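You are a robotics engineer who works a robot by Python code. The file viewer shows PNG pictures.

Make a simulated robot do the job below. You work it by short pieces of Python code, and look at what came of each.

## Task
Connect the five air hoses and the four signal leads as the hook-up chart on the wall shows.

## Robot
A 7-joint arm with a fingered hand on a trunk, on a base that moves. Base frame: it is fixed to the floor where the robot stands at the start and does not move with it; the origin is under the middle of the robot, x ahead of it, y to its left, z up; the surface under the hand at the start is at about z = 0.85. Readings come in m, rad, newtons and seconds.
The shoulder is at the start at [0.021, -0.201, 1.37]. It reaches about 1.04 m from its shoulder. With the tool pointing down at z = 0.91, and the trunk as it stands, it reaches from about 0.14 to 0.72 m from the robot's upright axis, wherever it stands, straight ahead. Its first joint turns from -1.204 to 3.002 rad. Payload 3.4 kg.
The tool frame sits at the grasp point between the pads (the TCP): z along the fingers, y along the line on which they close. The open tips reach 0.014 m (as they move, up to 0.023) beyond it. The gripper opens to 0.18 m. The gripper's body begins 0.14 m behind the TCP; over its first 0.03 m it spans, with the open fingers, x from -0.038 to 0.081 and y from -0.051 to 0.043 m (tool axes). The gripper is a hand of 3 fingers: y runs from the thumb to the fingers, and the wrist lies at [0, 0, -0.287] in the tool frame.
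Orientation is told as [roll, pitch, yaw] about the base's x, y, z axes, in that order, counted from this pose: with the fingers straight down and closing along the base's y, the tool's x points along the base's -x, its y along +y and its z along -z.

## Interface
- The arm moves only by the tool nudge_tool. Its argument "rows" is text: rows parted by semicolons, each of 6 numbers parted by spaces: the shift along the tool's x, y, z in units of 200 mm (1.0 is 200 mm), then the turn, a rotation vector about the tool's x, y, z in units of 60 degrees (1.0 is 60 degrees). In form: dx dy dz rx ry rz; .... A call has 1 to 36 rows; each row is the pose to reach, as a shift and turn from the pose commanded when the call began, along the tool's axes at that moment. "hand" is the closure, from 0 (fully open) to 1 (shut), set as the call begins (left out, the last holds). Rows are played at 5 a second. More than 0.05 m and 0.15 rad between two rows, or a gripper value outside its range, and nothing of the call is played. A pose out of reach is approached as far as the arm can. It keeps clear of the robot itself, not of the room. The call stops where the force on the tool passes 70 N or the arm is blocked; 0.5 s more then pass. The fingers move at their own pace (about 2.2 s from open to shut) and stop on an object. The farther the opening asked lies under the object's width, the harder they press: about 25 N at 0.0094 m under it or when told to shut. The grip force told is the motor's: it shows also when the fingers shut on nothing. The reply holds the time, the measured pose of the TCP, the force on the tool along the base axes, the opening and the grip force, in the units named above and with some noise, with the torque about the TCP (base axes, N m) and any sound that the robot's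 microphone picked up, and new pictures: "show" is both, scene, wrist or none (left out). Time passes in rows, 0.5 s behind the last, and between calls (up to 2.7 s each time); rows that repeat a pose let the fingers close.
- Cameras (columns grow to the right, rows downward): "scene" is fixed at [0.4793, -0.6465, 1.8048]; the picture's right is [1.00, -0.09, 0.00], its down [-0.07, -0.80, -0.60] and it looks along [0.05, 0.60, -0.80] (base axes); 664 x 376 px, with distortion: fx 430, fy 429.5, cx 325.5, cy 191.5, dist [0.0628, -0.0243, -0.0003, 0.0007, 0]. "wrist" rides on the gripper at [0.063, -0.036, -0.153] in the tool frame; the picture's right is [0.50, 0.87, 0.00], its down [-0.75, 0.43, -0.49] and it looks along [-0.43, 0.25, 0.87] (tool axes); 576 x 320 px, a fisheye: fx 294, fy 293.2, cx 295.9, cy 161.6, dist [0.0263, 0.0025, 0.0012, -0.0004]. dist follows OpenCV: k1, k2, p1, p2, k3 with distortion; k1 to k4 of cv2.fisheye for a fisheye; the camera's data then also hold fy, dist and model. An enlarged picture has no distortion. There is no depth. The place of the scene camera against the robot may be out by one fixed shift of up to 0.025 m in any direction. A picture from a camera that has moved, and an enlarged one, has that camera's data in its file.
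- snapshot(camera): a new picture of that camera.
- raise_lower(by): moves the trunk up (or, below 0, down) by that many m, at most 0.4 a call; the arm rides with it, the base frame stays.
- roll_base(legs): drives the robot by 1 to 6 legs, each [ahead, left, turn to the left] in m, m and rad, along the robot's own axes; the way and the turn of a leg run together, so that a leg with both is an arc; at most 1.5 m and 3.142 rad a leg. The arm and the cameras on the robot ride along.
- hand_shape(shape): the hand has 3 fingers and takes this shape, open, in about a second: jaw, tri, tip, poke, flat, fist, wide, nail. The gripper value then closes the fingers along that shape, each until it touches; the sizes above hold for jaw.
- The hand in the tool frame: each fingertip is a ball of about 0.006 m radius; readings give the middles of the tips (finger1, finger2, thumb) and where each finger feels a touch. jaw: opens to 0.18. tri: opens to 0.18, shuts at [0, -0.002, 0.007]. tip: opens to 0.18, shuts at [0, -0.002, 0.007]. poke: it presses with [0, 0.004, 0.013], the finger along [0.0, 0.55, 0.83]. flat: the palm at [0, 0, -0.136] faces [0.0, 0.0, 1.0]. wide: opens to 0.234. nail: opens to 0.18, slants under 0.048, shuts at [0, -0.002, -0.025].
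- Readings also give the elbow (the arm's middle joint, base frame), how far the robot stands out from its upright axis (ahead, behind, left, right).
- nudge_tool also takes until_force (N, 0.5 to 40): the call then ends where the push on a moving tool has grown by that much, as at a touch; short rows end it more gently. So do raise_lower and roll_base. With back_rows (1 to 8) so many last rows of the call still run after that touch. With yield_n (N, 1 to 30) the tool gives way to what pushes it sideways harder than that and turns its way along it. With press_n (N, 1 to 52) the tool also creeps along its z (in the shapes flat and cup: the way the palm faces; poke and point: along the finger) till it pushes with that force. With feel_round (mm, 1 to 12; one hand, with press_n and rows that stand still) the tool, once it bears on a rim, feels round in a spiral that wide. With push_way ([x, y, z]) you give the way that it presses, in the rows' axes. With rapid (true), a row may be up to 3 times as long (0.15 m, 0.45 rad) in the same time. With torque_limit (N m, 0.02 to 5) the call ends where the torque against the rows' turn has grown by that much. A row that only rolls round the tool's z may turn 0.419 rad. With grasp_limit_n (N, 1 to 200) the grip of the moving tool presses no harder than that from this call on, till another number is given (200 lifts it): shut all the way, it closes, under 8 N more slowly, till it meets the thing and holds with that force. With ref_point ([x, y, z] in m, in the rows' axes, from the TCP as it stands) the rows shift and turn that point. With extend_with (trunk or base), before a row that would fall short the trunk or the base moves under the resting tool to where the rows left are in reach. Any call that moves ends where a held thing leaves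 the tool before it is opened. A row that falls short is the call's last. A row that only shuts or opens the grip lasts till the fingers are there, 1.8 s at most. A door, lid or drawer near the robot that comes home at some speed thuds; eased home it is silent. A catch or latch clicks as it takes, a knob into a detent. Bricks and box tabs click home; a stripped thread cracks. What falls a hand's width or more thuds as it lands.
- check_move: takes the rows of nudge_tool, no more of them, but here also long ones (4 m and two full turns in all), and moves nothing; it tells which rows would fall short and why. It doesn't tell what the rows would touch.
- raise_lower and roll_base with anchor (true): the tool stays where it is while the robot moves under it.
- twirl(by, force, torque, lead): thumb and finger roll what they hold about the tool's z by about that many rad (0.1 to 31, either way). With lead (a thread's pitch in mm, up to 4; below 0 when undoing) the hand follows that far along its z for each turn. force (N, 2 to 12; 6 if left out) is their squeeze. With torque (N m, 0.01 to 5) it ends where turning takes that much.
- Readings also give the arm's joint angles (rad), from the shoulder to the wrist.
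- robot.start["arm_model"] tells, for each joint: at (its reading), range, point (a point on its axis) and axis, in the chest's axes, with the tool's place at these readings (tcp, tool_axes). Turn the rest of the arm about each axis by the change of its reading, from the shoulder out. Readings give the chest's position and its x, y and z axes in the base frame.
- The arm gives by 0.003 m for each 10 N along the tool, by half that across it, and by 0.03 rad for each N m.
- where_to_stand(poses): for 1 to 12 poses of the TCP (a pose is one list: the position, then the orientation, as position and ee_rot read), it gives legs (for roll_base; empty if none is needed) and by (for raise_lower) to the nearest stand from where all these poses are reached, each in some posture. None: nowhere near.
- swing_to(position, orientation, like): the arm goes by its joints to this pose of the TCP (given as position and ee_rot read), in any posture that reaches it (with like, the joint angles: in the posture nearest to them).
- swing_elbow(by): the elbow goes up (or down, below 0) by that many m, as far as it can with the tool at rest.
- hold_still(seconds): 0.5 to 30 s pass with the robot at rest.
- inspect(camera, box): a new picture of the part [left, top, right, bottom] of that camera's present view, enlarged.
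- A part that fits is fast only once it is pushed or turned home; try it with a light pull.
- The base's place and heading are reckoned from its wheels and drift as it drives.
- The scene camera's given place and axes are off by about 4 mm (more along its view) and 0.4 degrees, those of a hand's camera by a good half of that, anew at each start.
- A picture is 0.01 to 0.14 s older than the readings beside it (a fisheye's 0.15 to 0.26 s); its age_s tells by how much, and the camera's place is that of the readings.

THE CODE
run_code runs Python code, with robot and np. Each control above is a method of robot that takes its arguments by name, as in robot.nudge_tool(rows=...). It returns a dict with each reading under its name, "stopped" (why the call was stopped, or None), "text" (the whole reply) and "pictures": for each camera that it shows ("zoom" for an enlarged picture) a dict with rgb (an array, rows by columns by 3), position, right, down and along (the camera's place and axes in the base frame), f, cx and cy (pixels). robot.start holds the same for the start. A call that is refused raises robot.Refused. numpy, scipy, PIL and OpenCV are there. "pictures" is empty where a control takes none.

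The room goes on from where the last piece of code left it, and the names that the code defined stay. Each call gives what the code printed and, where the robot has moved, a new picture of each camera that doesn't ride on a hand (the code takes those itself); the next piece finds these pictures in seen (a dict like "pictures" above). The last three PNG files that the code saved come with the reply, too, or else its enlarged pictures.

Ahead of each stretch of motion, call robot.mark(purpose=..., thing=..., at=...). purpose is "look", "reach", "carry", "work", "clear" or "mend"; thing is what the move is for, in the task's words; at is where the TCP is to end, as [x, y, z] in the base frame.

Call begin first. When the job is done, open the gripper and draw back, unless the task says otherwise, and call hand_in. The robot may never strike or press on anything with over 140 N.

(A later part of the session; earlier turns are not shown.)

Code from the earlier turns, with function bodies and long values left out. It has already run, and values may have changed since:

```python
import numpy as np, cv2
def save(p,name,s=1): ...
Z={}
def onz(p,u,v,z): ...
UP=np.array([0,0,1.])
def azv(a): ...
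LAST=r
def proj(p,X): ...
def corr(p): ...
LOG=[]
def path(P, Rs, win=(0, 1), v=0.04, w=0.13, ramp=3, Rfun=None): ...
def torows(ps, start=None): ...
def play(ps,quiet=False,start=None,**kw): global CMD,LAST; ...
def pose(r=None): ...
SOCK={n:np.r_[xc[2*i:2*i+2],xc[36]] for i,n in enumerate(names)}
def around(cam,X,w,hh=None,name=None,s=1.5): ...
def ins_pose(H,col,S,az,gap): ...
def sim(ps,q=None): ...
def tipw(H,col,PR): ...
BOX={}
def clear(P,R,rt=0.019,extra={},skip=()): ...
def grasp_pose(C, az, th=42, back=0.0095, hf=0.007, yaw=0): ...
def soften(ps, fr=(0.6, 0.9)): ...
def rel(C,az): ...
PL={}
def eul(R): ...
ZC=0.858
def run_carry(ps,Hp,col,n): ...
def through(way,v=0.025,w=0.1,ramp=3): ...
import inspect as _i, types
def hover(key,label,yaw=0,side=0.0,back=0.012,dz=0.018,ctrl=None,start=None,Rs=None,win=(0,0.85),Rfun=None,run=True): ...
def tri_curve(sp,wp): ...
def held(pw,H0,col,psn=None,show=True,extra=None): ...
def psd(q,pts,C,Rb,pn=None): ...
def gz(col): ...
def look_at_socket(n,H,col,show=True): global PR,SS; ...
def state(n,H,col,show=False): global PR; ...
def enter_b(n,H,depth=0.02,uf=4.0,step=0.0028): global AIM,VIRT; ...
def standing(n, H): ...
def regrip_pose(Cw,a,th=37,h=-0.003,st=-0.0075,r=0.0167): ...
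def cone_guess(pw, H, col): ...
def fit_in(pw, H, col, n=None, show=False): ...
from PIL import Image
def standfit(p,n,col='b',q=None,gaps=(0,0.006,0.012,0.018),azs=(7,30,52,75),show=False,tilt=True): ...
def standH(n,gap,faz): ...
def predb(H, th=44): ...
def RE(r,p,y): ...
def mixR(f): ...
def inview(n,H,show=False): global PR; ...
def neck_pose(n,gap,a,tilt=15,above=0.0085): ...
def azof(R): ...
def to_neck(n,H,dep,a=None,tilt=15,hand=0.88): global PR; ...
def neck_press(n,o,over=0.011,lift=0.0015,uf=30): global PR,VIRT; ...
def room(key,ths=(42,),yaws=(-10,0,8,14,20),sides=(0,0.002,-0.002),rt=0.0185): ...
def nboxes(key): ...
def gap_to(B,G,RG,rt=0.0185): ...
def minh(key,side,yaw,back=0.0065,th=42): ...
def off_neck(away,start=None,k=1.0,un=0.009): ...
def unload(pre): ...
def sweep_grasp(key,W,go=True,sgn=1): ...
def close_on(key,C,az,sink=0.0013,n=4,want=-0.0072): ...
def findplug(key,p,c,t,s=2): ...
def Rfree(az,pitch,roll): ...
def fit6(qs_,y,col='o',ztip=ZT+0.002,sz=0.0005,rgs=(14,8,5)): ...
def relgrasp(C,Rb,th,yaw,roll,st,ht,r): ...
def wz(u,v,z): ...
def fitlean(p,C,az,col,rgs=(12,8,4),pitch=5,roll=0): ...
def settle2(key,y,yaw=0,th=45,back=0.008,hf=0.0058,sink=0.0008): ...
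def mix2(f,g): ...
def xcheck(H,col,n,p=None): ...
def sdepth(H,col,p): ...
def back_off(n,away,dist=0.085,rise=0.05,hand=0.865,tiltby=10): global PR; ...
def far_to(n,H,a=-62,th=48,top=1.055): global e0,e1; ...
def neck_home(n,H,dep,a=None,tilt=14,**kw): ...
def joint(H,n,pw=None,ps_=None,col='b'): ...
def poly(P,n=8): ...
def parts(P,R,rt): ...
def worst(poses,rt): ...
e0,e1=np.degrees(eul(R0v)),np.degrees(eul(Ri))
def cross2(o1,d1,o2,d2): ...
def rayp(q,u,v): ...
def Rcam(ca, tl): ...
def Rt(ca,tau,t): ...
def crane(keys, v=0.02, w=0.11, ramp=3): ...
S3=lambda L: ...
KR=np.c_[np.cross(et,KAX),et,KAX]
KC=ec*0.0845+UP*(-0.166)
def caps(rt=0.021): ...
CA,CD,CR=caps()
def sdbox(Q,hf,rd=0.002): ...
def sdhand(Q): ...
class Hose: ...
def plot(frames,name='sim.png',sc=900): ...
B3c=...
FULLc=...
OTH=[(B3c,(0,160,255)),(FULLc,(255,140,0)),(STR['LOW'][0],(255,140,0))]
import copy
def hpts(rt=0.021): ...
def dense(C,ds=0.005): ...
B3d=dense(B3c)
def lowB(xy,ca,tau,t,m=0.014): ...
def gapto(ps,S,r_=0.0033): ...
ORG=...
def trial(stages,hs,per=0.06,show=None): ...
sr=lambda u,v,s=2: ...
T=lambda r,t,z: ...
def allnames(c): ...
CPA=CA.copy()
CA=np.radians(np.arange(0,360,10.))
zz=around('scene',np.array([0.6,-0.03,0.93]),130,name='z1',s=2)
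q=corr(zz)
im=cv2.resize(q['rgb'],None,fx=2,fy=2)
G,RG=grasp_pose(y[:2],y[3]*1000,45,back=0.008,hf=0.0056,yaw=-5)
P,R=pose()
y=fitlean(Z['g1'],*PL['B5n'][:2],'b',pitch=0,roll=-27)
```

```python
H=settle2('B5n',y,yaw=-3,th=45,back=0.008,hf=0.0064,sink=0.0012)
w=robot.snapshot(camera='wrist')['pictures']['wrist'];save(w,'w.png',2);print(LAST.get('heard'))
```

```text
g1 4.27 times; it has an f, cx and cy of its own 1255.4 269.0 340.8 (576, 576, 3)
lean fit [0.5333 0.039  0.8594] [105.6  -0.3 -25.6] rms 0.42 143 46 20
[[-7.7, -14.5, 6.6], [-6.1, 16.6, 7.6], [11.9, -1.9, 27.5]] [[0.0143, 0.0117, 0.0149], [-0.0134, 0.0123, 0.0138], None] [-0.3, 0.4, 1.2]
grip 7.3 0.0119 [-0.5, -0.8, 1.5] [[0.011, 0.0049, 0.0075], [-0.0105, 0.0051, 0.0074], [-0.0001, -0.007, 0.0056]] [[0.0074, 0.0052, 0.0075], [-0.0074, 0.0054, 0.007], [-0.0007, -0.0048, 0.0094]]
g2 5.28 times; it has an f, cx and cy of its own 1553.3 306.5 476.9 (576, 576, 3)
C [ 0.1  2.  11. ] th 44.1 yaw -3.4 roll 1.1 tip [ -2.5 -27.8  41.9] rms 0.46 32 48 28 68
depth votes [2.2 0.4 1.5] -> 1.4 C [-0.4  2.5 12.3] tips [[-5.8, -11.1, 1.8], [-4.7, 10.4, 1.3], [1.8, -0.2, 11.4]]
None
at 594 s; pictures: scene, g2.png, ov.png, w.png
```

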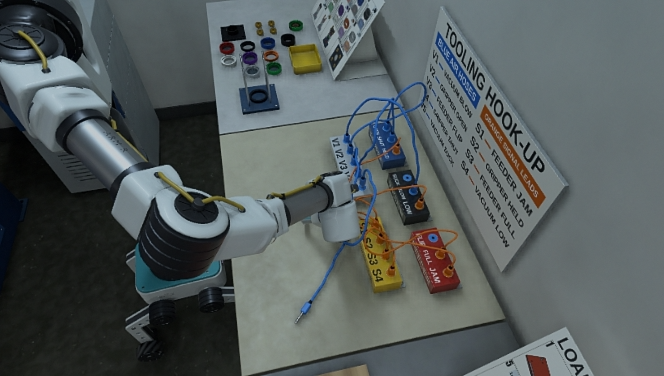

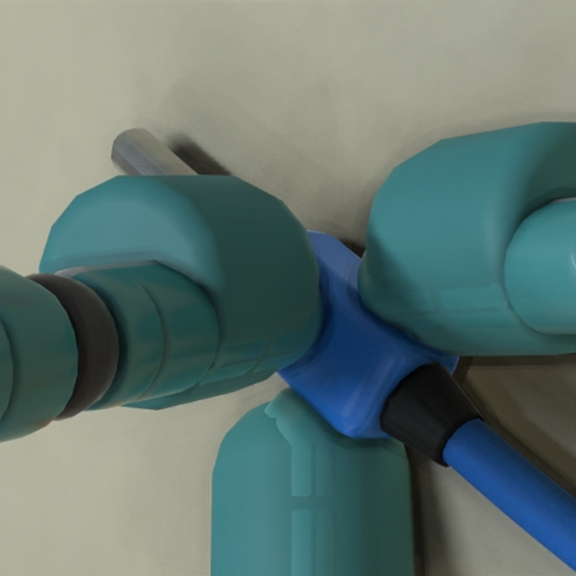

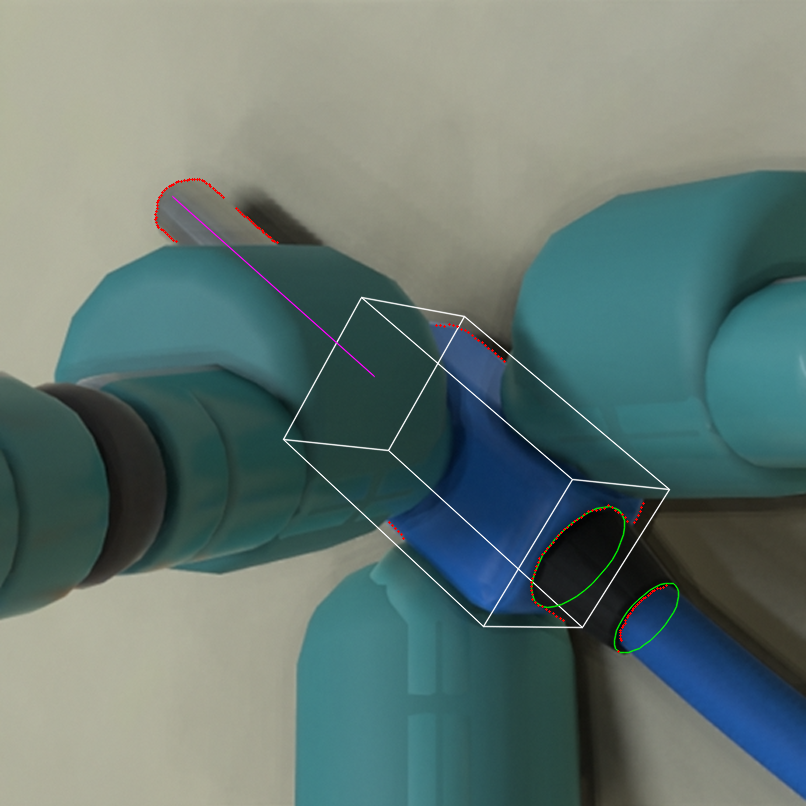

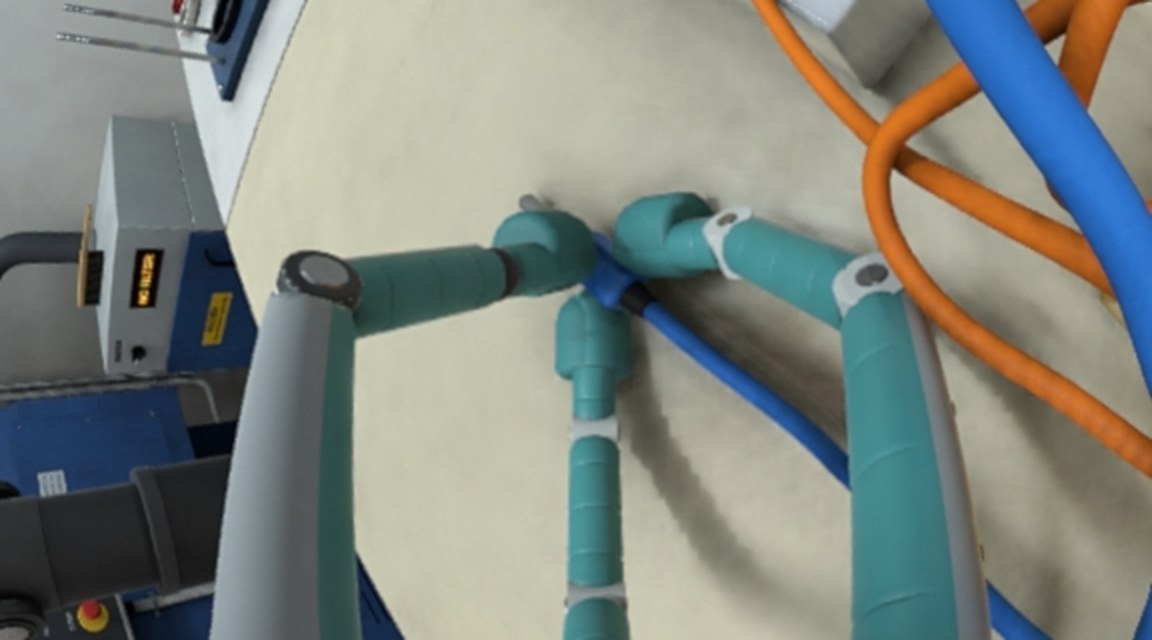

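```python
for i,r_ in enumerate(LOG[-12:]): print(i-12,r_.get('time'),r_.get('position'),list(r_['pictures']))
wp_=[r_ for r_ in LOG[-12:] if 'pop' in str(r_.get('heard'))][0]['pictures']['wrist'];save(wp_,'w.png',2)
around('scene',np.array([0.74,0.12,1.02]),170,name='z1',s=2)
```

```text
-12 561.1 [0.4672, -0.1485, 0.8674] ['wrist']
-11 564.3 [0.6003, -0.0496, 1.1255] ['wrist']
-10 567.6 [0.7841, 0.0187, 0.9611] ['wrist']
-9 570.8 [0.79, 0.0211, 0.9297] ['wrist']
-8 573.2 [0.7957, 0.0255, 0.948] ['wrist']
-7 576.4 [0.7975, 0.0266, 0.931] ['wrist']
-6 578.9 [0.7226, -0.0172, 1.0486] ['wrist']
-5 585.2 [0.4239, 0.0693, 1.0227] ['wrist']
-4 588.9 [0.3961, 0.1105, 0.897] ['wrist']
-3 591.4 [0.5351, 0.0313, 0.8853] ['wrist']
-2 592.4 [0.5338, 0.0325, 0.8686] ['wrist']
-1 594.0 [0.5341, 0.0319, 0.8671] ['wrist']
at 594 s; pictures: w.png, z1.png
```

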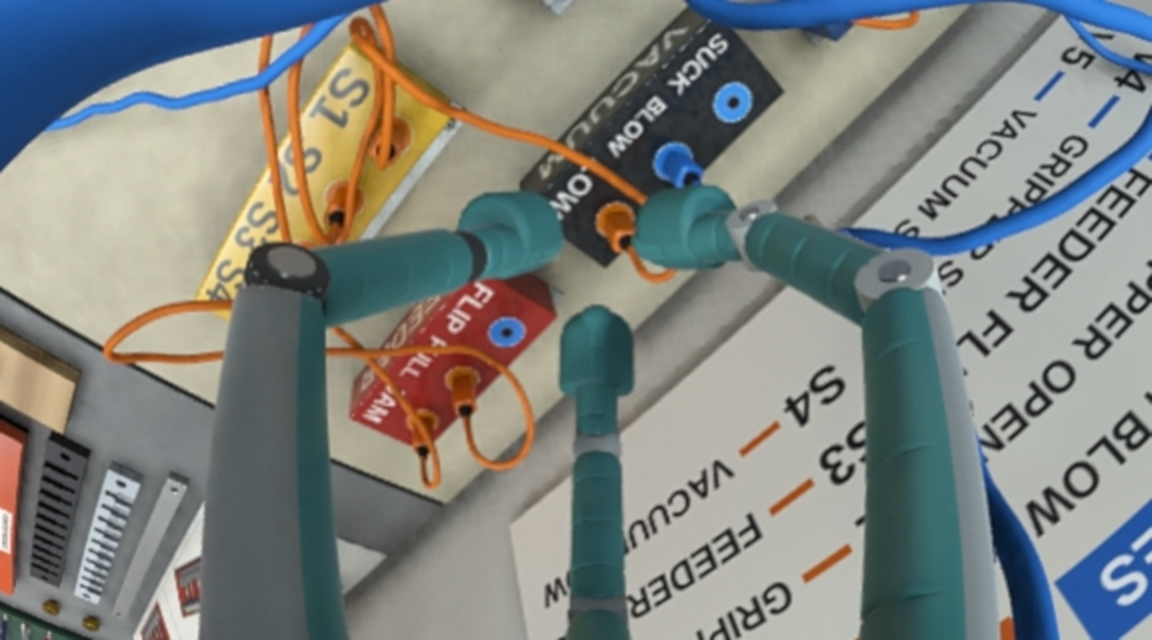

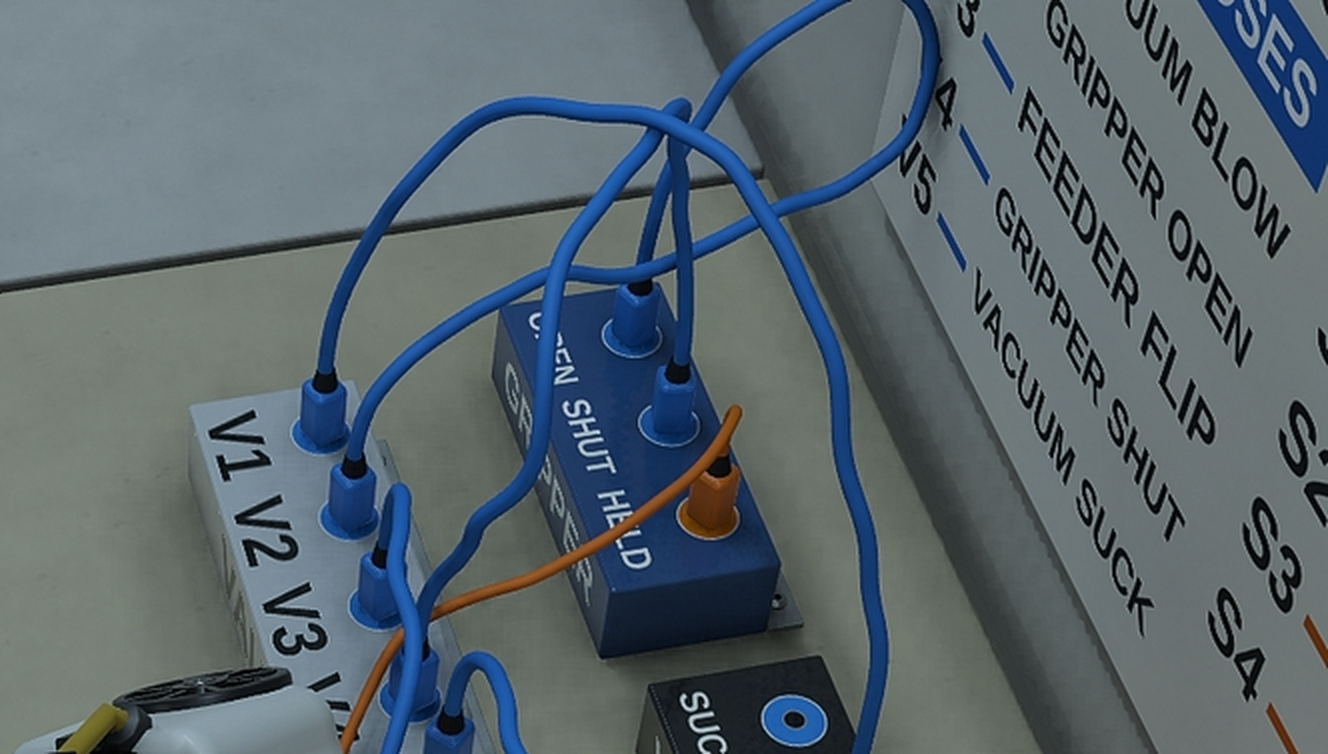

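```python
wr=corr(wp_);qs=corr(Z['z1'])
B1s=[(862,750),(878,660),(868,550),(842,440),(832,350),(790,255),(740,180),(690,135),(620,112),(520,104),(460,130),(390,205),(345,290),(326,370)]
B4s=[(420,640),(428,600),(465,550),(480,515),(530,470),(545,380),(555,270),(600,200),(650,135),(682,103),(680,160),(685,250),(682,360)]
print('B1');tri_curve(B1s,[(860,235),(930,245),(1000,232),(1070,200),(1125,150),(1148,115)])
print('B4');tri_curve(B4s,[(700,6),(760,18),(850,10),(950,3),(1050,5),(1140,25)])
wr=corr(LOG[-11]['pictures']['wrist']);save(LOG[-11]['pictures']['wrist'],'w.png',2)
```

```text
B1
(860, 235) [([0.783, 0.058, 1.041], np.float64(0.1)), ([0.62, 0.012, 1.2], np.float64(0.1))]
(930, 245) [([0.776, 0.069, 1.07], np.float64(0.1)), ([0.619, 0.01, 1.199], np.float64(0.1))]
(1000, 232) [([0.768, 0.083, 1.089], np.float64(0.1)), ([0.618, 0.008, 1.199], np.float64(0.0))]
(1070, 200) [([0.758, 0.098, 1.104], np.float64(0.0)), ([0.616, 0.004, 1.199], np.float64(0.1))]
(1125, 150) [([0.75, 0.115, 1.11], np.float64(0.1)), ([0.613, -0.001, 1.201], np.float64(0.0))]
(1148, 115) [([0.744, 0.124, 1.111], np.float64(0.1)), ([0.612, -0.006, 1.202], np.float64(0.0))]
B4
(700, 6) [([0.678, 0.048, 1.058], np.float64(0.1))]
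(760, 18) [([0.68, 0.052, 1.079], np.float64(0.0))]
(850, 10) [([0.683, 0.063, 1.093], np.float64(0.0))]
(950, 3) [([0.685, 0.074, 1.109], np.float64(0.0)), ([0.752, 0.148, 1.008], np.float64(0.0))]
(1050, 5) [([0.697, 0.094, 1.112], np.float64(0.1)), ([0.749, 0.159, 1.049], np.float64(0.1))]
(1140, 25) [([0.717, 0.123, 1.112], np.float64(0.0)), ([0.742, 0.155, 1.089], np.float64(0.1))]
at 594 s; pictures: w.png
```

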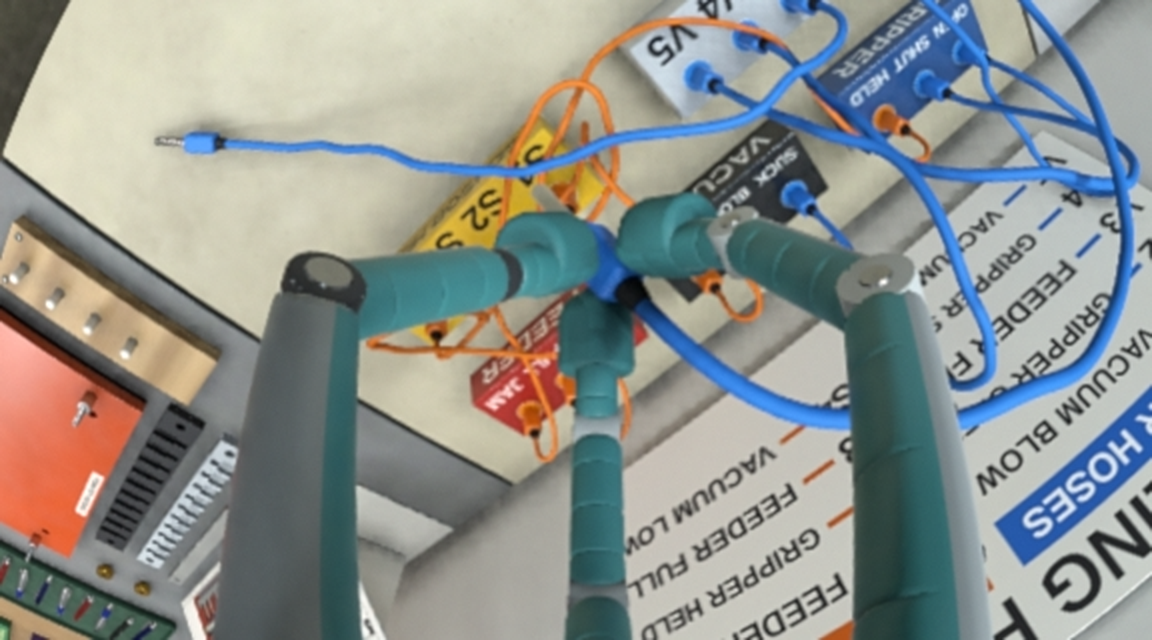

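```python
src=_i.getsource(Hose.run)
import textwrap
src=textwrap.dedent(src).replace("v[:2]=0;x+=dt*v","v[:2]=0;x+=dt*v\n        if s.end is not None: x[-4:]=(P+s.end@R.T) if s.inhand else s.end;v[-4:]=0").replace("near=np.where(sdhand(Q)[0]<0.016)[0];","near=np.where(sdhand(Q)[0]<0.016)[0];near=near[near<len(S)-(16 if s.inhand else 12 if s.end is not None else 0)];")
exec(src);Hose.run=run;del run;Hose.end=None;Hose.inhand=False
def hold_in(h_,H):
    C,Rb=H;h_.end=np.array([C+Rb[:,0]*u for u in (-0.022,-0.002,0.018,0.038)]);h_.inhand=True;return h_
def fix_at(h_,n,gap=0):
    h_.end=np.array([SOCK[n]+UP*(gap+0.035-0.02*i) for i in range(4)]);h_.inhand=False;return h_
def plot2(frames,name='sim.png',sc=1100):
    ims=[]
    for xs,(P,R) in frames:
        views=[]
        for ax in ((0,1),(0,2),(1,2)):
            im=np.full((440,500,3),255,np.uint8);o={0:0.47,1:-0.16,2:0.86}
            f=lambda X:(int((X[ax[0]]-o[ax[0]])*sc),int(439-(X[ax[1]]-o[ax[1]])*sc))
            for b in BOX.values():
                C=np.array([b[0]+b[1]@(b[2]*np.array([i,j,k])) for i in(-1,1) for j in(-1,1) for k in(-1,1)]);cv2.fillConvexPoly(im,cv2.convexHull(np.array([f(c) for c in C])),(215,215,215))
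            for j,(a,d,r) in sorted(enumerate(zip(CPA,CD,CR)),key=lambda x:-x[1][2]): cv2.line(im,f(P+R@a),f(P+R@(a+d)),[(60,170,60),(60,170,170),(170,120,170)][j//3] if j<9 else (190,220,210) if r>0.008 else (0,0,0),int(2*r*sc))
            C=np.array([P+R@(KC+KR@(np.array([0.0125,0.0125,0.018])*np.array([i,j,k]))) for i in(-1,1) for j in(-1,1) for k in(-1,1)]);cv2.fillConvexPoly(im,cv2.convexHull(np.array([f(c) for c in C])),(60,60,60))
            for S_,col in OTH: cv2.polylines(im,[np.array([f(c) for c in S_])],False,col,1)
            for x,col in zip(xs,((0,0,255),(255,0,0),(200,0,200))): cv2.polylines(im,[np.array([f(c) for c in x])],False,col,3)
            cv2.rectangle(im,(0,0),(499,439),(0,0,0),1);views.append(im)
        ims.append(np.hstack(views))
    Image.fromarray(np.vstack(ims)).save(name)
LOWc=dense([(0.803,-0.023,0.92),(0.807,-0.02,0.95),(0.795,-0.008,0.957),(0.766,0,0.949),(0.738,-0.005,0.953),(0.713,-0.013,0.956),(0.688,-0.024,0.963),(0.647,-0.031,0.967),(0.63,-0.033,0.949)])
B4c=dense([(0.659,0.095,0.928),(0.668,0.097,0.975),(0.70,0.105,1.02),(0.712,0.13,1.09),(0.745,0.18,1.115),(0.77,0.21,1.05),(0.775,0.217,0.928)])
HELDc=dense([(0.78,0.17,0.92),(0.783,0.168,0.955),(0.75,0.145,0.945),(0.70,0.12,0.935),(0.65,0.105,0.945),(0.615,0.05,0.945),(0.607,0.0,0.935)])
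OTH=[(B3c,(0,160,255)),(B4c,(0,160,255)),(FULLc,(255,140,0)),(LOWc,(255,140,0)),(HELDc,(255,140,0))]
P0,R0v=pose();pin=R0v@H[1][:,0];Cw=P0+R0v@H[0]
i5=[(0.663,0.051,0.944),(0.668,0.04,0.995),(0.665,-0.02,1.0),(0.64,-0.085,0.96),(0.605,-0.135,0.92),(0.565,-0.09,0.885),(0.548,-0.02,0.862),Cw-pin*0.022,Cw+pin*0.038]
i1=[(0.643,0.225,0.928),(0.65,0.222,1.0),(0.69,0.19,1.1),(0.744,0.124,1.111),(0.768,0.083,1.089),(0.783,0.058,1.041),(0.797,0.03,0.97),(0.798,0.024,0.927),(0.798,0.024,0.867)]
PARS=[dict(Lg=0.125,fr=0.05,mu=0.7,nh=24),dict(Lg=0.125,fr=0.25,mu=0.4,nh=24)]
far=(np.array([0.3,-0.5,1.3]),R0v)
A5=[hold_in(Hose(i5,**p),H).run([(P0,R0v)],hold=0.3) for p in PARS];A1=[fix_at(Hose(i1,**p),'BLOW').run([far],hold=0.4) for p in PARS]
print(A5[0].len0,A1[0].len0,A1[0].x[:,2].max())
n='SUCK';Hp=predb(H,41)
def carry_way(a):
    global e0,e1
    Pi,Ri=ins_pose(Hp,'b',SOCK[n],a,0.016);e0,e1=np.degrees(eul(R0v)),np.degrees(eul(Ri))
    wm=[(P0,R0v),(P0+np.array([-0.012,0.0,0.03]),mix2(0.03,0.0)),(np.array([0.525,-0.005,0.99]),mix2(0.25,0.15)),(np.array([0.56,-0.045,1.075]),mix2(0.5,0.5)),(np.array([0.62,-0.055,1.10]),mix2(0.7,0.8))]
    w2=[wm[-1],(np.array([0.69,-0.025,1.085]),mix2(0.85,0.93)),(np.array([0.745,0.03,1.045]),mix2(0.97,1)),(Pi+np.array([-0.01,-0.002,0.04]),Ri),(Pi+UP*0.015,Ri),(Pi,Ri)]
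    return wm,w2,Pi,Ri
def story(a,an,tn,tau_n,away,show=0):
    wm,w2,Pi,Ri=carry_way(a);Rn=Rt(an+119.7,tau_n,tn);Pn=SOCK[n]+UP*(0.015+0.0345)-Rn@np.array([0,0,0.007]);Pe=Pi-UP*0.031;Ph=Pn-UP*0.015;w_=azv(away)
    st=[through(wm,v=0.02,w=0.1),through(w2,v=0.015,w=0.1)+[(Pi-UP*0.015,Ri),(Pe,Ri)],path([Pe,Pn],[Ri,Rn],v=0.01,w=0.06,ramp=2)+[(Ph,Rn)],path([Ph,Ph+UP*0.03,Ph+UP*0.06+w_*0.04,Ph+UP*0.08+w_*0.12],[Rn,Rn],v=0.012,ramp=2)]
    print('arm',sim(st[0]+st[1])[-1].round(2)[:8],'LOW',[gapto(s_,LOWc,0.002) for s_ in st],'B4',[gapto(s_,B4c) for s_ in st],'FULL',gapto(st[0]+st[1],dense(FULLc),0.002))
    fr=[]
    for j in range(2):
        h5,h1=copy.deepcopy(A5[j]),copy.deepcopy(A1[j]);h1.prev=st[1][0];o=[]
        for i,s_ in enumerate(st):
            if i==2: fix_at(h5,n,0.008)
            h5.run(s_,per=0.07,hold=0.1)
            if i: h1.run(s_,per=0.07,hold=0.1)
            o.append([[(float(c[1]),float(c[2])) for c in h_.hooked() if c[2]<-0.15 and 0<c[1]<0.2] for h_ in (h5,h1)])
            if j==show: fr.append(((h5.x.copy(),h1.x.copy()),s_[-1]))
        print(o)
    plot2(fr)
story(55,62,14,-110,-155)
```

```text
0.5212412692668708 0.5670167256868862 1.0977519792456023
arm [ 1.37  0.87 -1.82  1.41  1.9  -0.49 -0.49  0.  ] LOW [35, -8, -8, 11] B4 [117, 32, 32, 15] FULL 26
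[[[], []], [[], []], [[], []], [[], []]]
[[[], []], [[], []], [[], []], [[], []]]
at 594 s; pictures: sim.png
```

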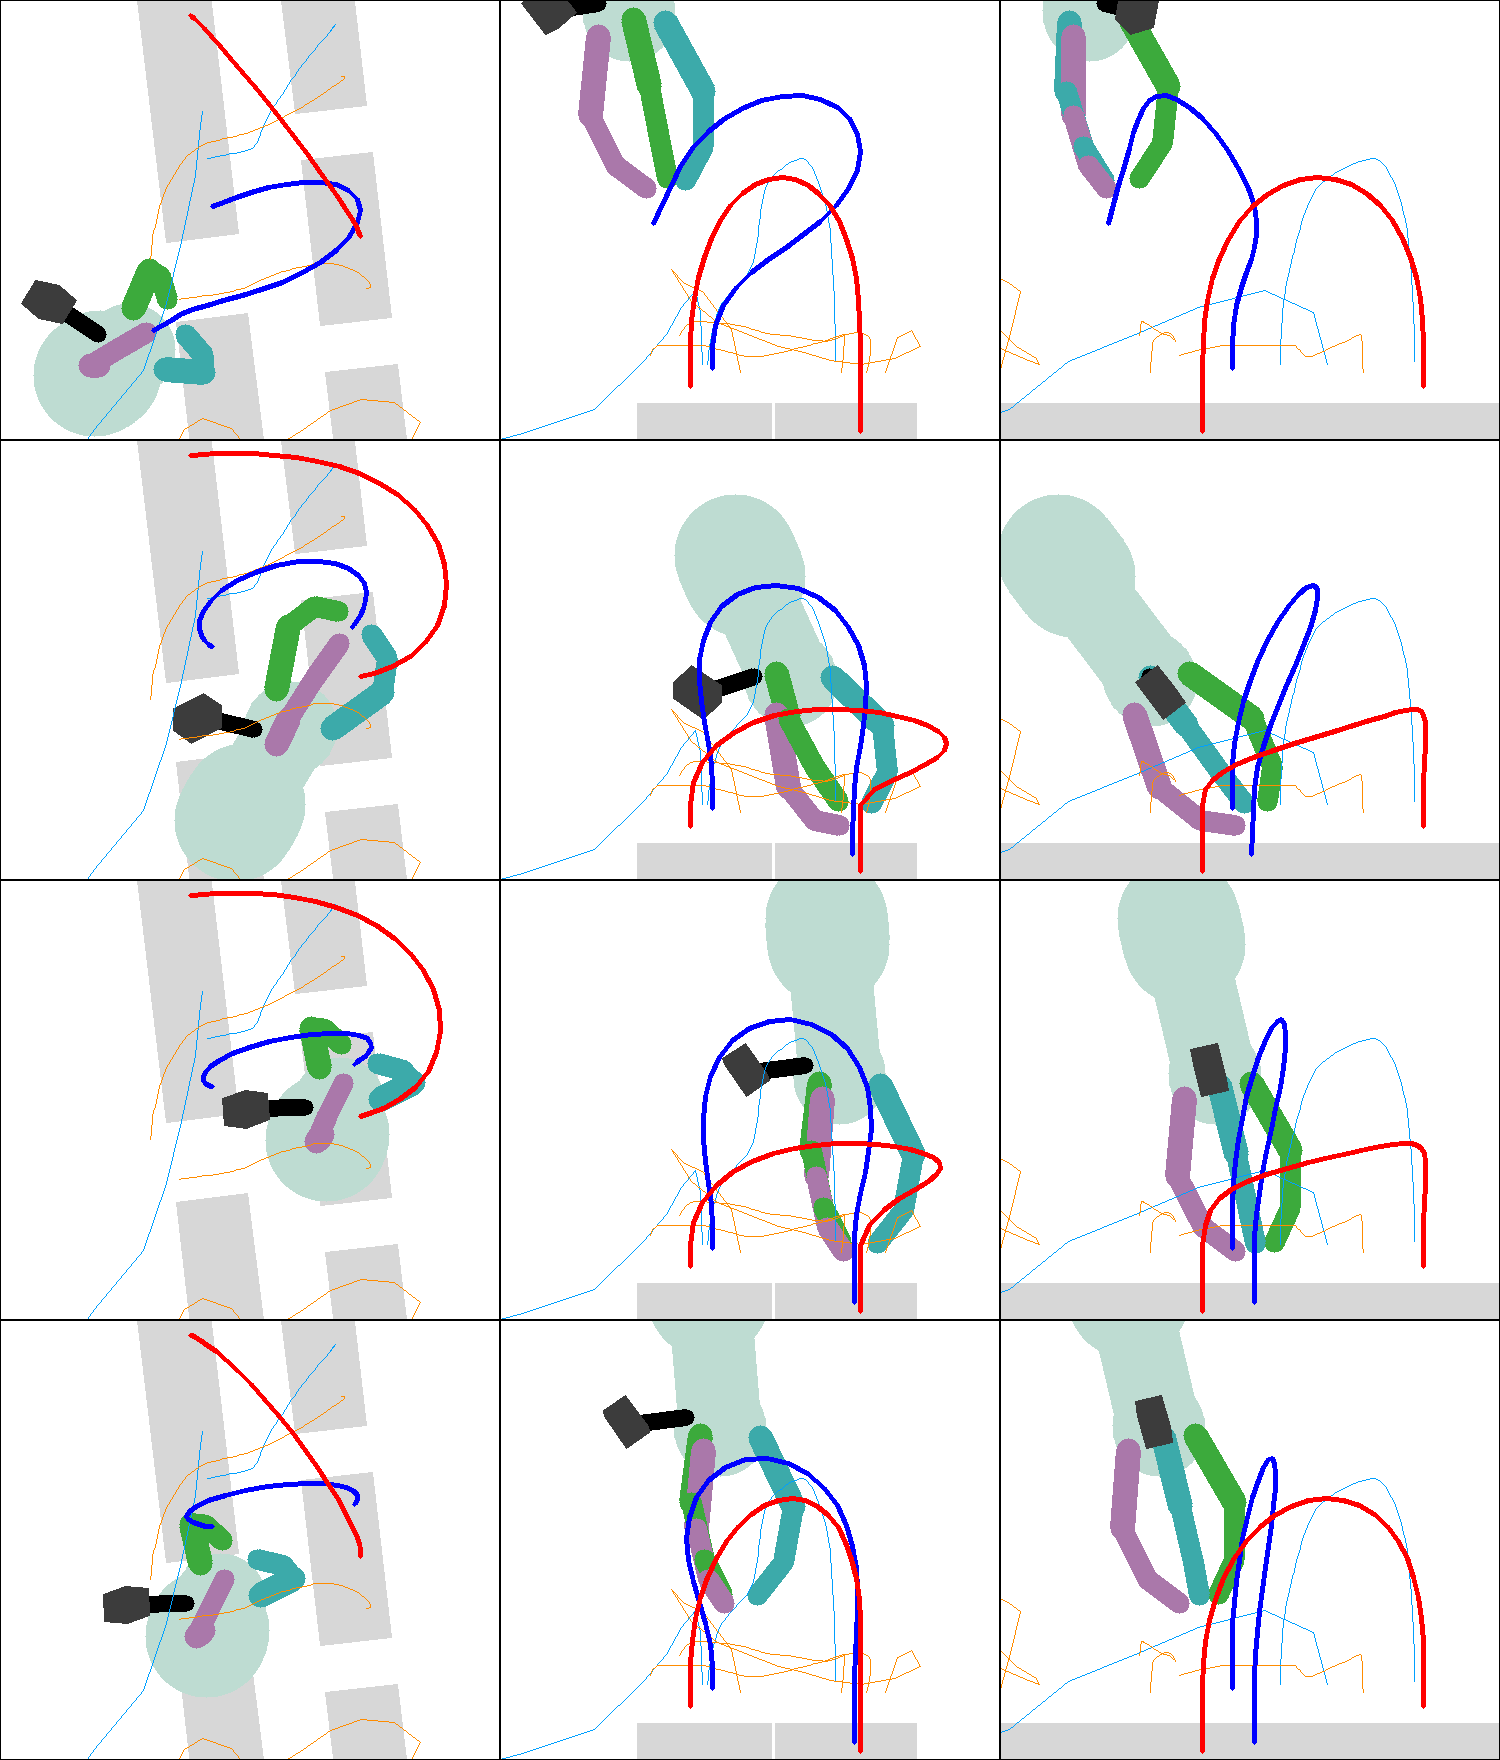

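```python
for a in (45,50,55):
    Pi,Ri=ins_pose(Hp,'b',SOCK[n],a,0.016);print(a,clear(Pi-UP*0.032,Ri,0.012),gapto([(Pi-UP*0.032,Ri)],LOWc,0.002))
wm,w2,Pi,Ri=carry_way(52)
ps=soften(through(wm,v=0.026,w=0.12),(0.85,));tx=robot.check_move(rows=torows(ps)[0])['text'];s_=sim(ps);print(len(ps),tx[:22],s_[:,5].max(),s_[-1].round(2))
if 'every row' in tx and s_[:,5].max()<-0.25:
    robot.mark(purpose='mend',thing='air hose plug back to SUCK',at=ps[-1][0].round(4).tolist())
    r=play(ps,show='wrist');print(r.get('heard'));save(r['pictures']['wrist'],'w.png',2)
    gz('b');H=held(Z['g2'],predb(H,42),'b',show=False)
    around('scene',np.array([0.68,0.03,1.05]),230,name='z1',s=2);save(r['pictures']['wrist'],'w.png',2)
```

```text
45 (np.float64(12.9), 'plug BLOW') -8
50 (np.float64(13.8), 'plug BLOW') -9
55 (np.float64(12.4), 'plug BLOW') -2
23 every row is in reach
 -0.7605223469200653 [ 1.9   1.26 -1.97  2.12  1.5  -1.21  0.6   0.    0.29 -0.35  1.41]
time: 599.2 | position: [0.6217, -0.0543, 1.0999] | ee_rot: [0.268, 0.042, -1.117] | force: [-0.1, 0.1, -0.3] | torque: [0.01, 0.02, -0.05] | width: 0.0105 | gripper_force: 7.3 | fingertips: [[0.011, 0.0049, 0.0075], [-0.0105, 0.0051, 0.0074], [0.0, -0.0053, 0.0047]] | touch: [[0.0073, 0.0053, 0.0073], [-0.0072, 0.0058, 0.0066], [0.0007, -0.0018, 0.0073]] | joint angles: [1.888, 1.251, -1.955, 2.138, 1.485, -1.208, 0.62] | joints allow a turn about the tool's z of: [2.269, -3.491]
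  n 23 err [1.7947 0.3973 0.2517] [ 0.1451 -0.0953  0.1898] stopped None
None
g2 5.28 times; it has an f, cx and cy of its own 1553.3 306.5 476.9 (576, 576, 3)
C [ 0.6  2.8 10.9] th 39.1 yaw -2.6 roll 0.1 tip [ -1.3 -24.3  44.2] rms 0.59 25 81 17 83
depth votes [2.2 1.6 1.7] -> 1.8 C [-0.   3.3 12.5] tips [[-5.4, -10.8, 1.9], [-4.6, 10.7, 1.8], [-0.6, 0.0, 11.6]]
at 599 s; pictures: scene, g2.png, z1.png, w.png
```

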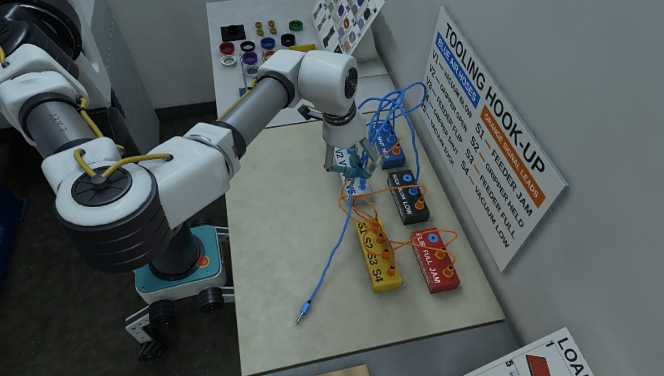

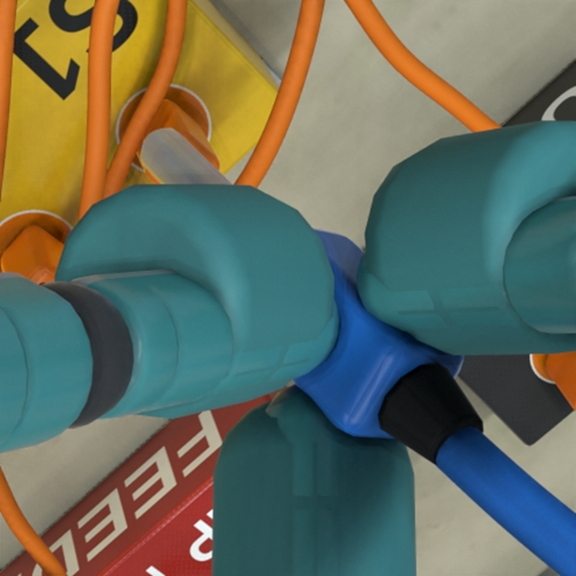

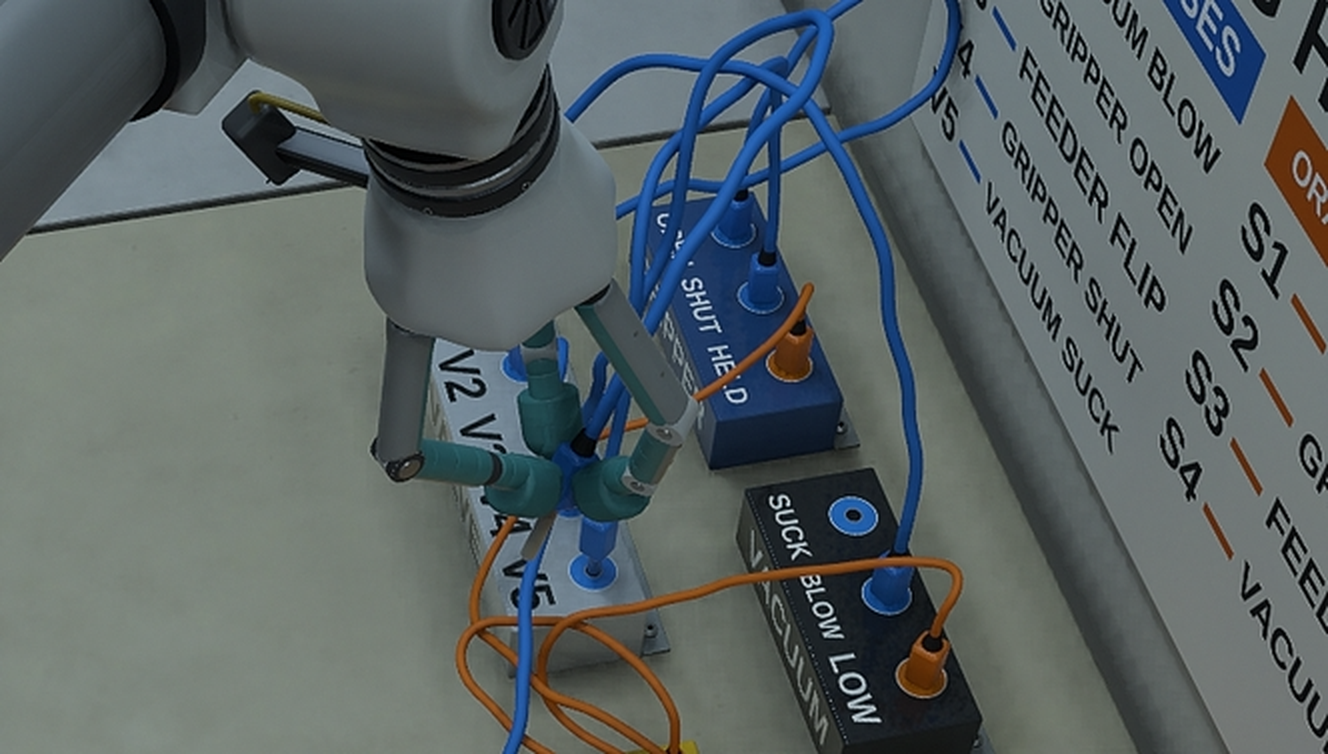

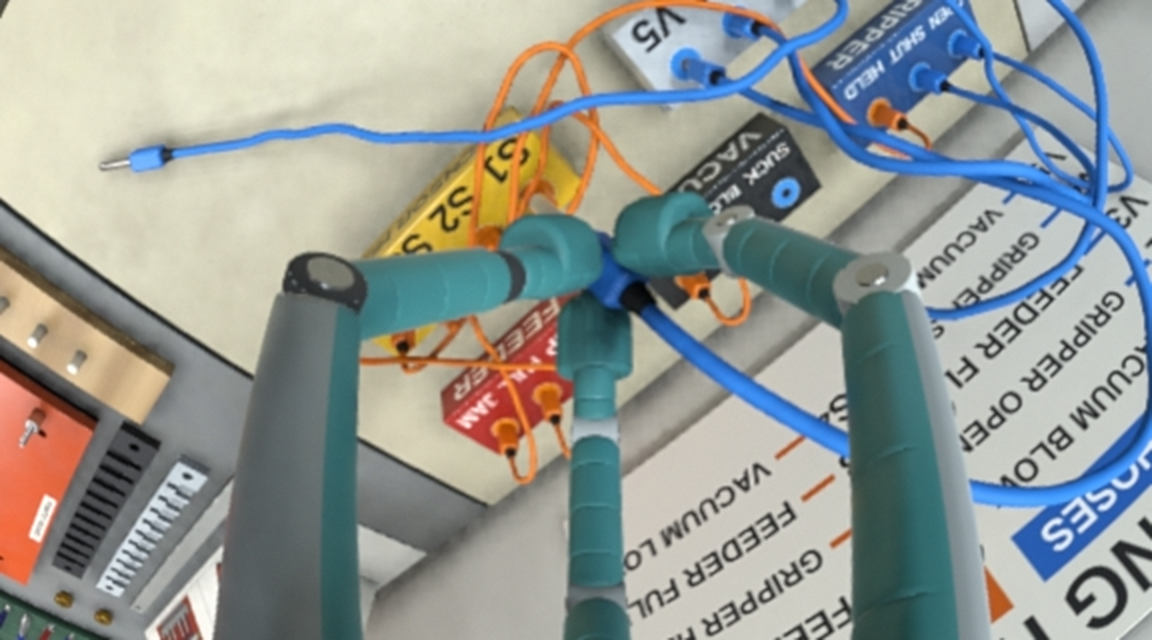

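```python
Hp=(H[0]-np.array([0,0.0003,0.0005]),H[1]);P,R=pose()
Pi,Ri=ins_pose(Hp,'b',SOCK[n],52,0.016);e0,e1=np.degrees(eul(R)),np.degrees(eul(Ri));print(e0,e1)
way=[(P,R),(np.array([0.69,-0.025,1.085]),mix2(0.45,0.55)),(np.array([0.745,0.03,1.04]),mix2(0.85,0.95)),(Pi+np.array([-0.012,-0.003,0.036]),Ri),(Pi+UP*0.014+np.array([-0.001,0,0]),Ri),(Pi,Ri)]
ps=soften(through(way,v=0.021,w=0.1),(0.85,));tx=robot.check_move(rows=torows(ps)[0])['text'];s_=sim(ps)
print(len(ps),tx[:22],s_[:,5].max(),gapto(ps,LOWc,0.002),min(np.linalg.norm(LOWc-tipw(Hp,'b',x)[0],axis=1).min() for x in ps))
if 'every row' in tx and s_[:,5].max()<-0.25:
    H=run_carry(ps,Hp,'b',n);print(LAST.get('heard'),LAST['force'])
    save(LAST['pictures']['wrist'],'w.png',2);around('scene',np.array([0.73,0.05,1.0]),190,name='z1',s=2)
    Image.open('ov.png').save('ov3.png')
```

```text
[ 15.3455   2.4329 -64.0765] [ 39.099    2.5693 -37.8572]
16 every row is in reach
 -0.49389482961206266 3 0.05354106563359803
time: 602.7 | position: [0.7855, 0.0645, 0.9573] | ee_rot: [0.679, 0.042, -0.661] | force: [0.1, 0.2, 0.7] | torque: [-0.03, 0.0, 0.01] | width: 0.0105 | gripper_force: 7.1 | fingertips: [[0.011, 0.0049, 0.0075], [-0.0105, 0.0051, 0.0074], [0.0, -0.0053, 0.0047]] | touch: [[0.0074, 0.0048, 0.0075], [-0.0069, 0.0059, 0.0073], [0.0004, -0.0008, 0.0088]] | joint angles: [1.464, 0.894, -1.904, 1.539, 1.662, -0.48, -0.164] | joints allow a turn about the tool's z of: [3.84, -2.793]
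  n 16 err [-0.9108  1.1047 -0.5282] [-0.252   0.0378 -0.0654] stopped None
g2 5.28 times; it has an f, cx and cy of its own 1553.3 306.5 476.9 (576, 576, 3)
pnp [-0.6  1.7 -1.3  1.4  3.7 -1.5] rms 0.58 ['OPEN', 'SHUT', 'HELD', 'SUCK', 'BLOW', 'LOW', 'FLIP'] dP [-0.1 -1.1  1.6]
C [ 0.2  3.5 12.2] th 35.7 yaw -1.8 roll -0.9 tip [ -1.1 -21.6  47. ] rms 0.52 28 77 32 59
depth votes [2.2 0.3 0. ] -> 0.6 C [ 0.   3.7 12.7] tips [[-5.3, -10.8, 1.9], [-4.8, 10.7, 2.1], [-1.2, -0.1, 11.9]]
tip-SUCK [ 0.6  3.  17. ] dir [ 0.025  0.052 -0.998]
None [0.1, 0.2, 0.7]
at 603 s; pictures: scene, w.png, z1.png, ov3.png
```

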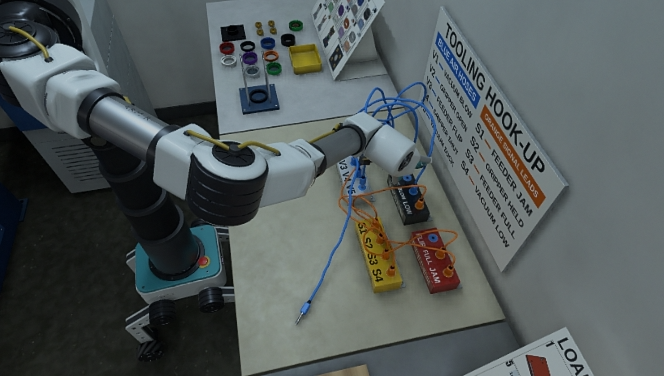

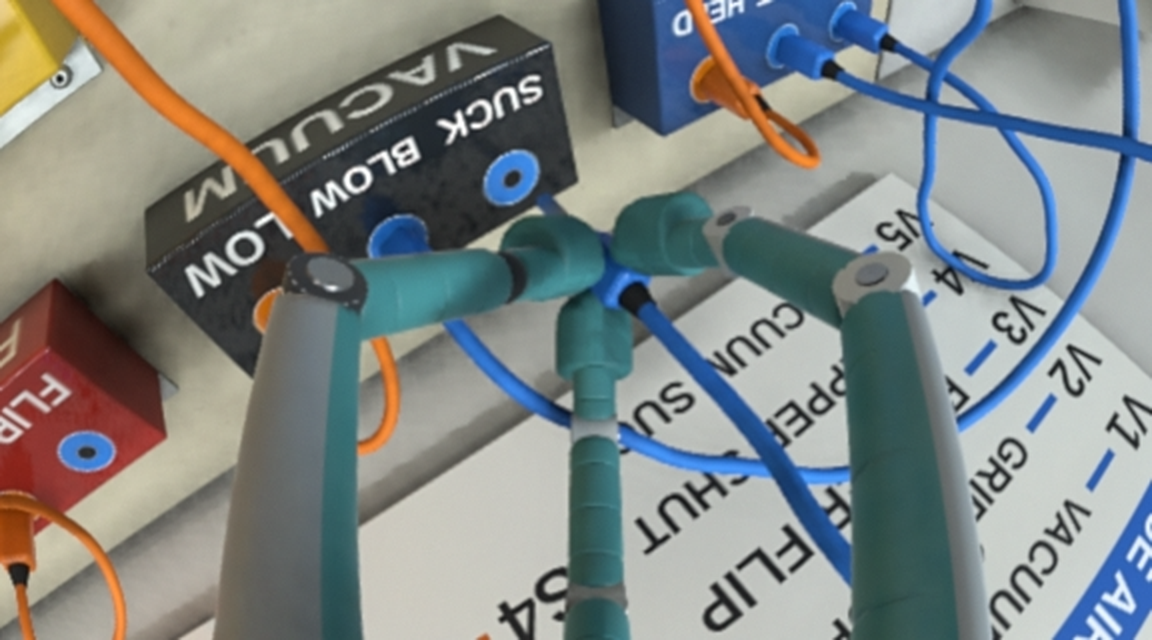

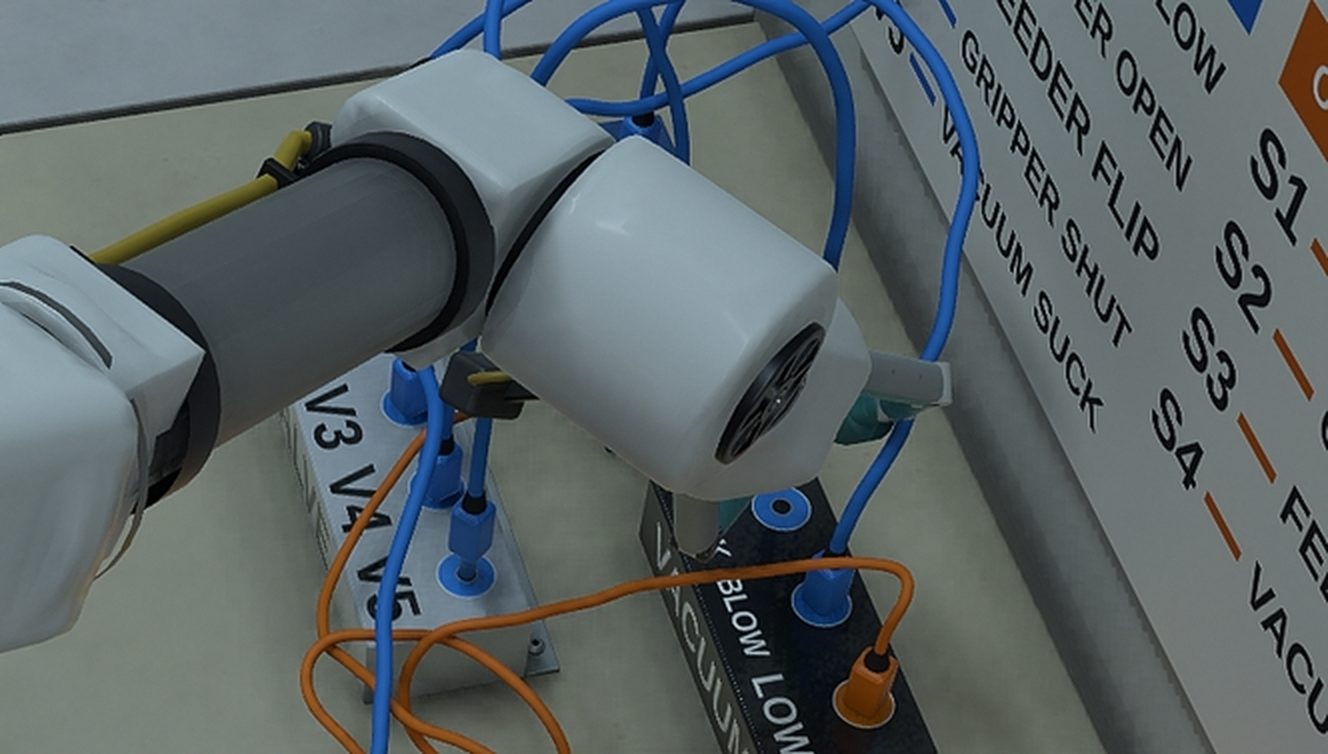

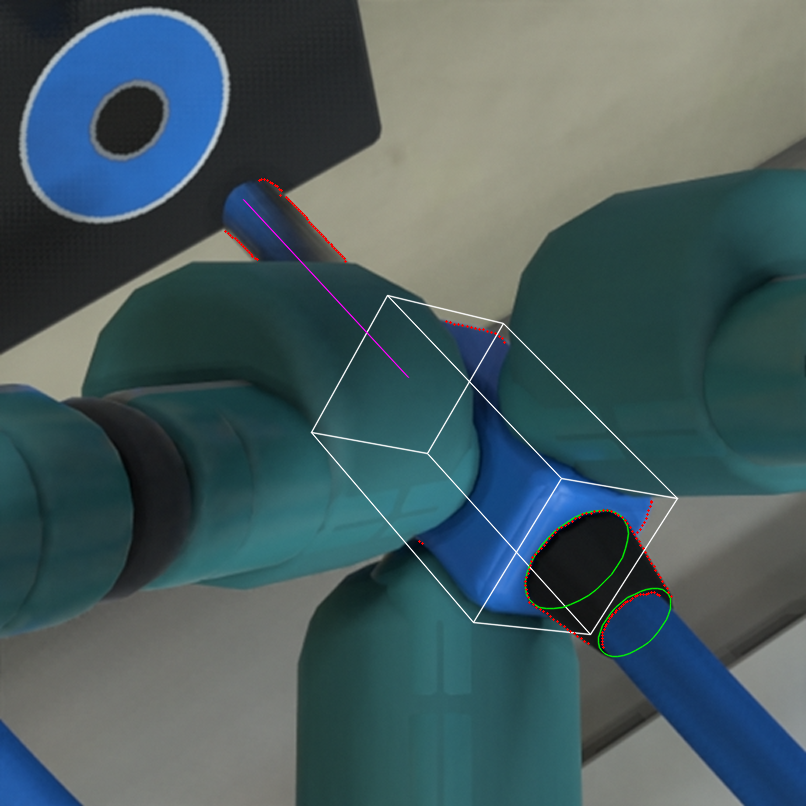

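```python
print(standfit(around('scene',SOCK['V5']+UP*0.03,70),'V5',col='b',gaps=(0.008,0.012,0.016,0.02)) is None)
r=enter_b(n,H,depth=0.018,uf=4.5);save(r['pictures']['wrist'],'w.png',2)
H,dep=inview(n,H,True);around('scene',np.array([0.73,0.05,1.0]),190,name='z1',s=2);save(r['pictures']['wrist'],'w.png',2)
```

```text
V5 gap under plug mm 16.6 xy [-0.  0.] face az 47.4 edge pts 89
False
enter: force [0.2, 0.2, 0.0] heard None stopped stopped in row 10: the force on the tool changed by as much as was asked; the commanded pose now lies on the row's line, as far along as the tool got [[0.011, 0.0049, 0.0075], [-0.0105, 0.0051, 0.0074], [0.0, -0.0053, 0.0047]]
pnp [-0.7  0.3 -0.5  1.1  1.1 -1.1] rms 0.30 ['OPEN', 'SHUT', 'HELD', 'SUCK', 'FLIP', 'FULL'] dP [-0.4 -0.7  0.1]
g2 5.07 times; it has an f, cx and cy of its own 1490.5 266.1 403.0 (576, 576, 3)
depth 13.6 body off [-0.3 -0.4] dir [ 0.012  0.013 -1.   ] tips [[-4.6, -10.4, 1.2], [-4.2, 11.1, 1.7], [-0.7, 0.2, 11.5]] rms 0.26 24 75 31
at 606 s; pictures: scene, ov.png, z1.png, w.png
```

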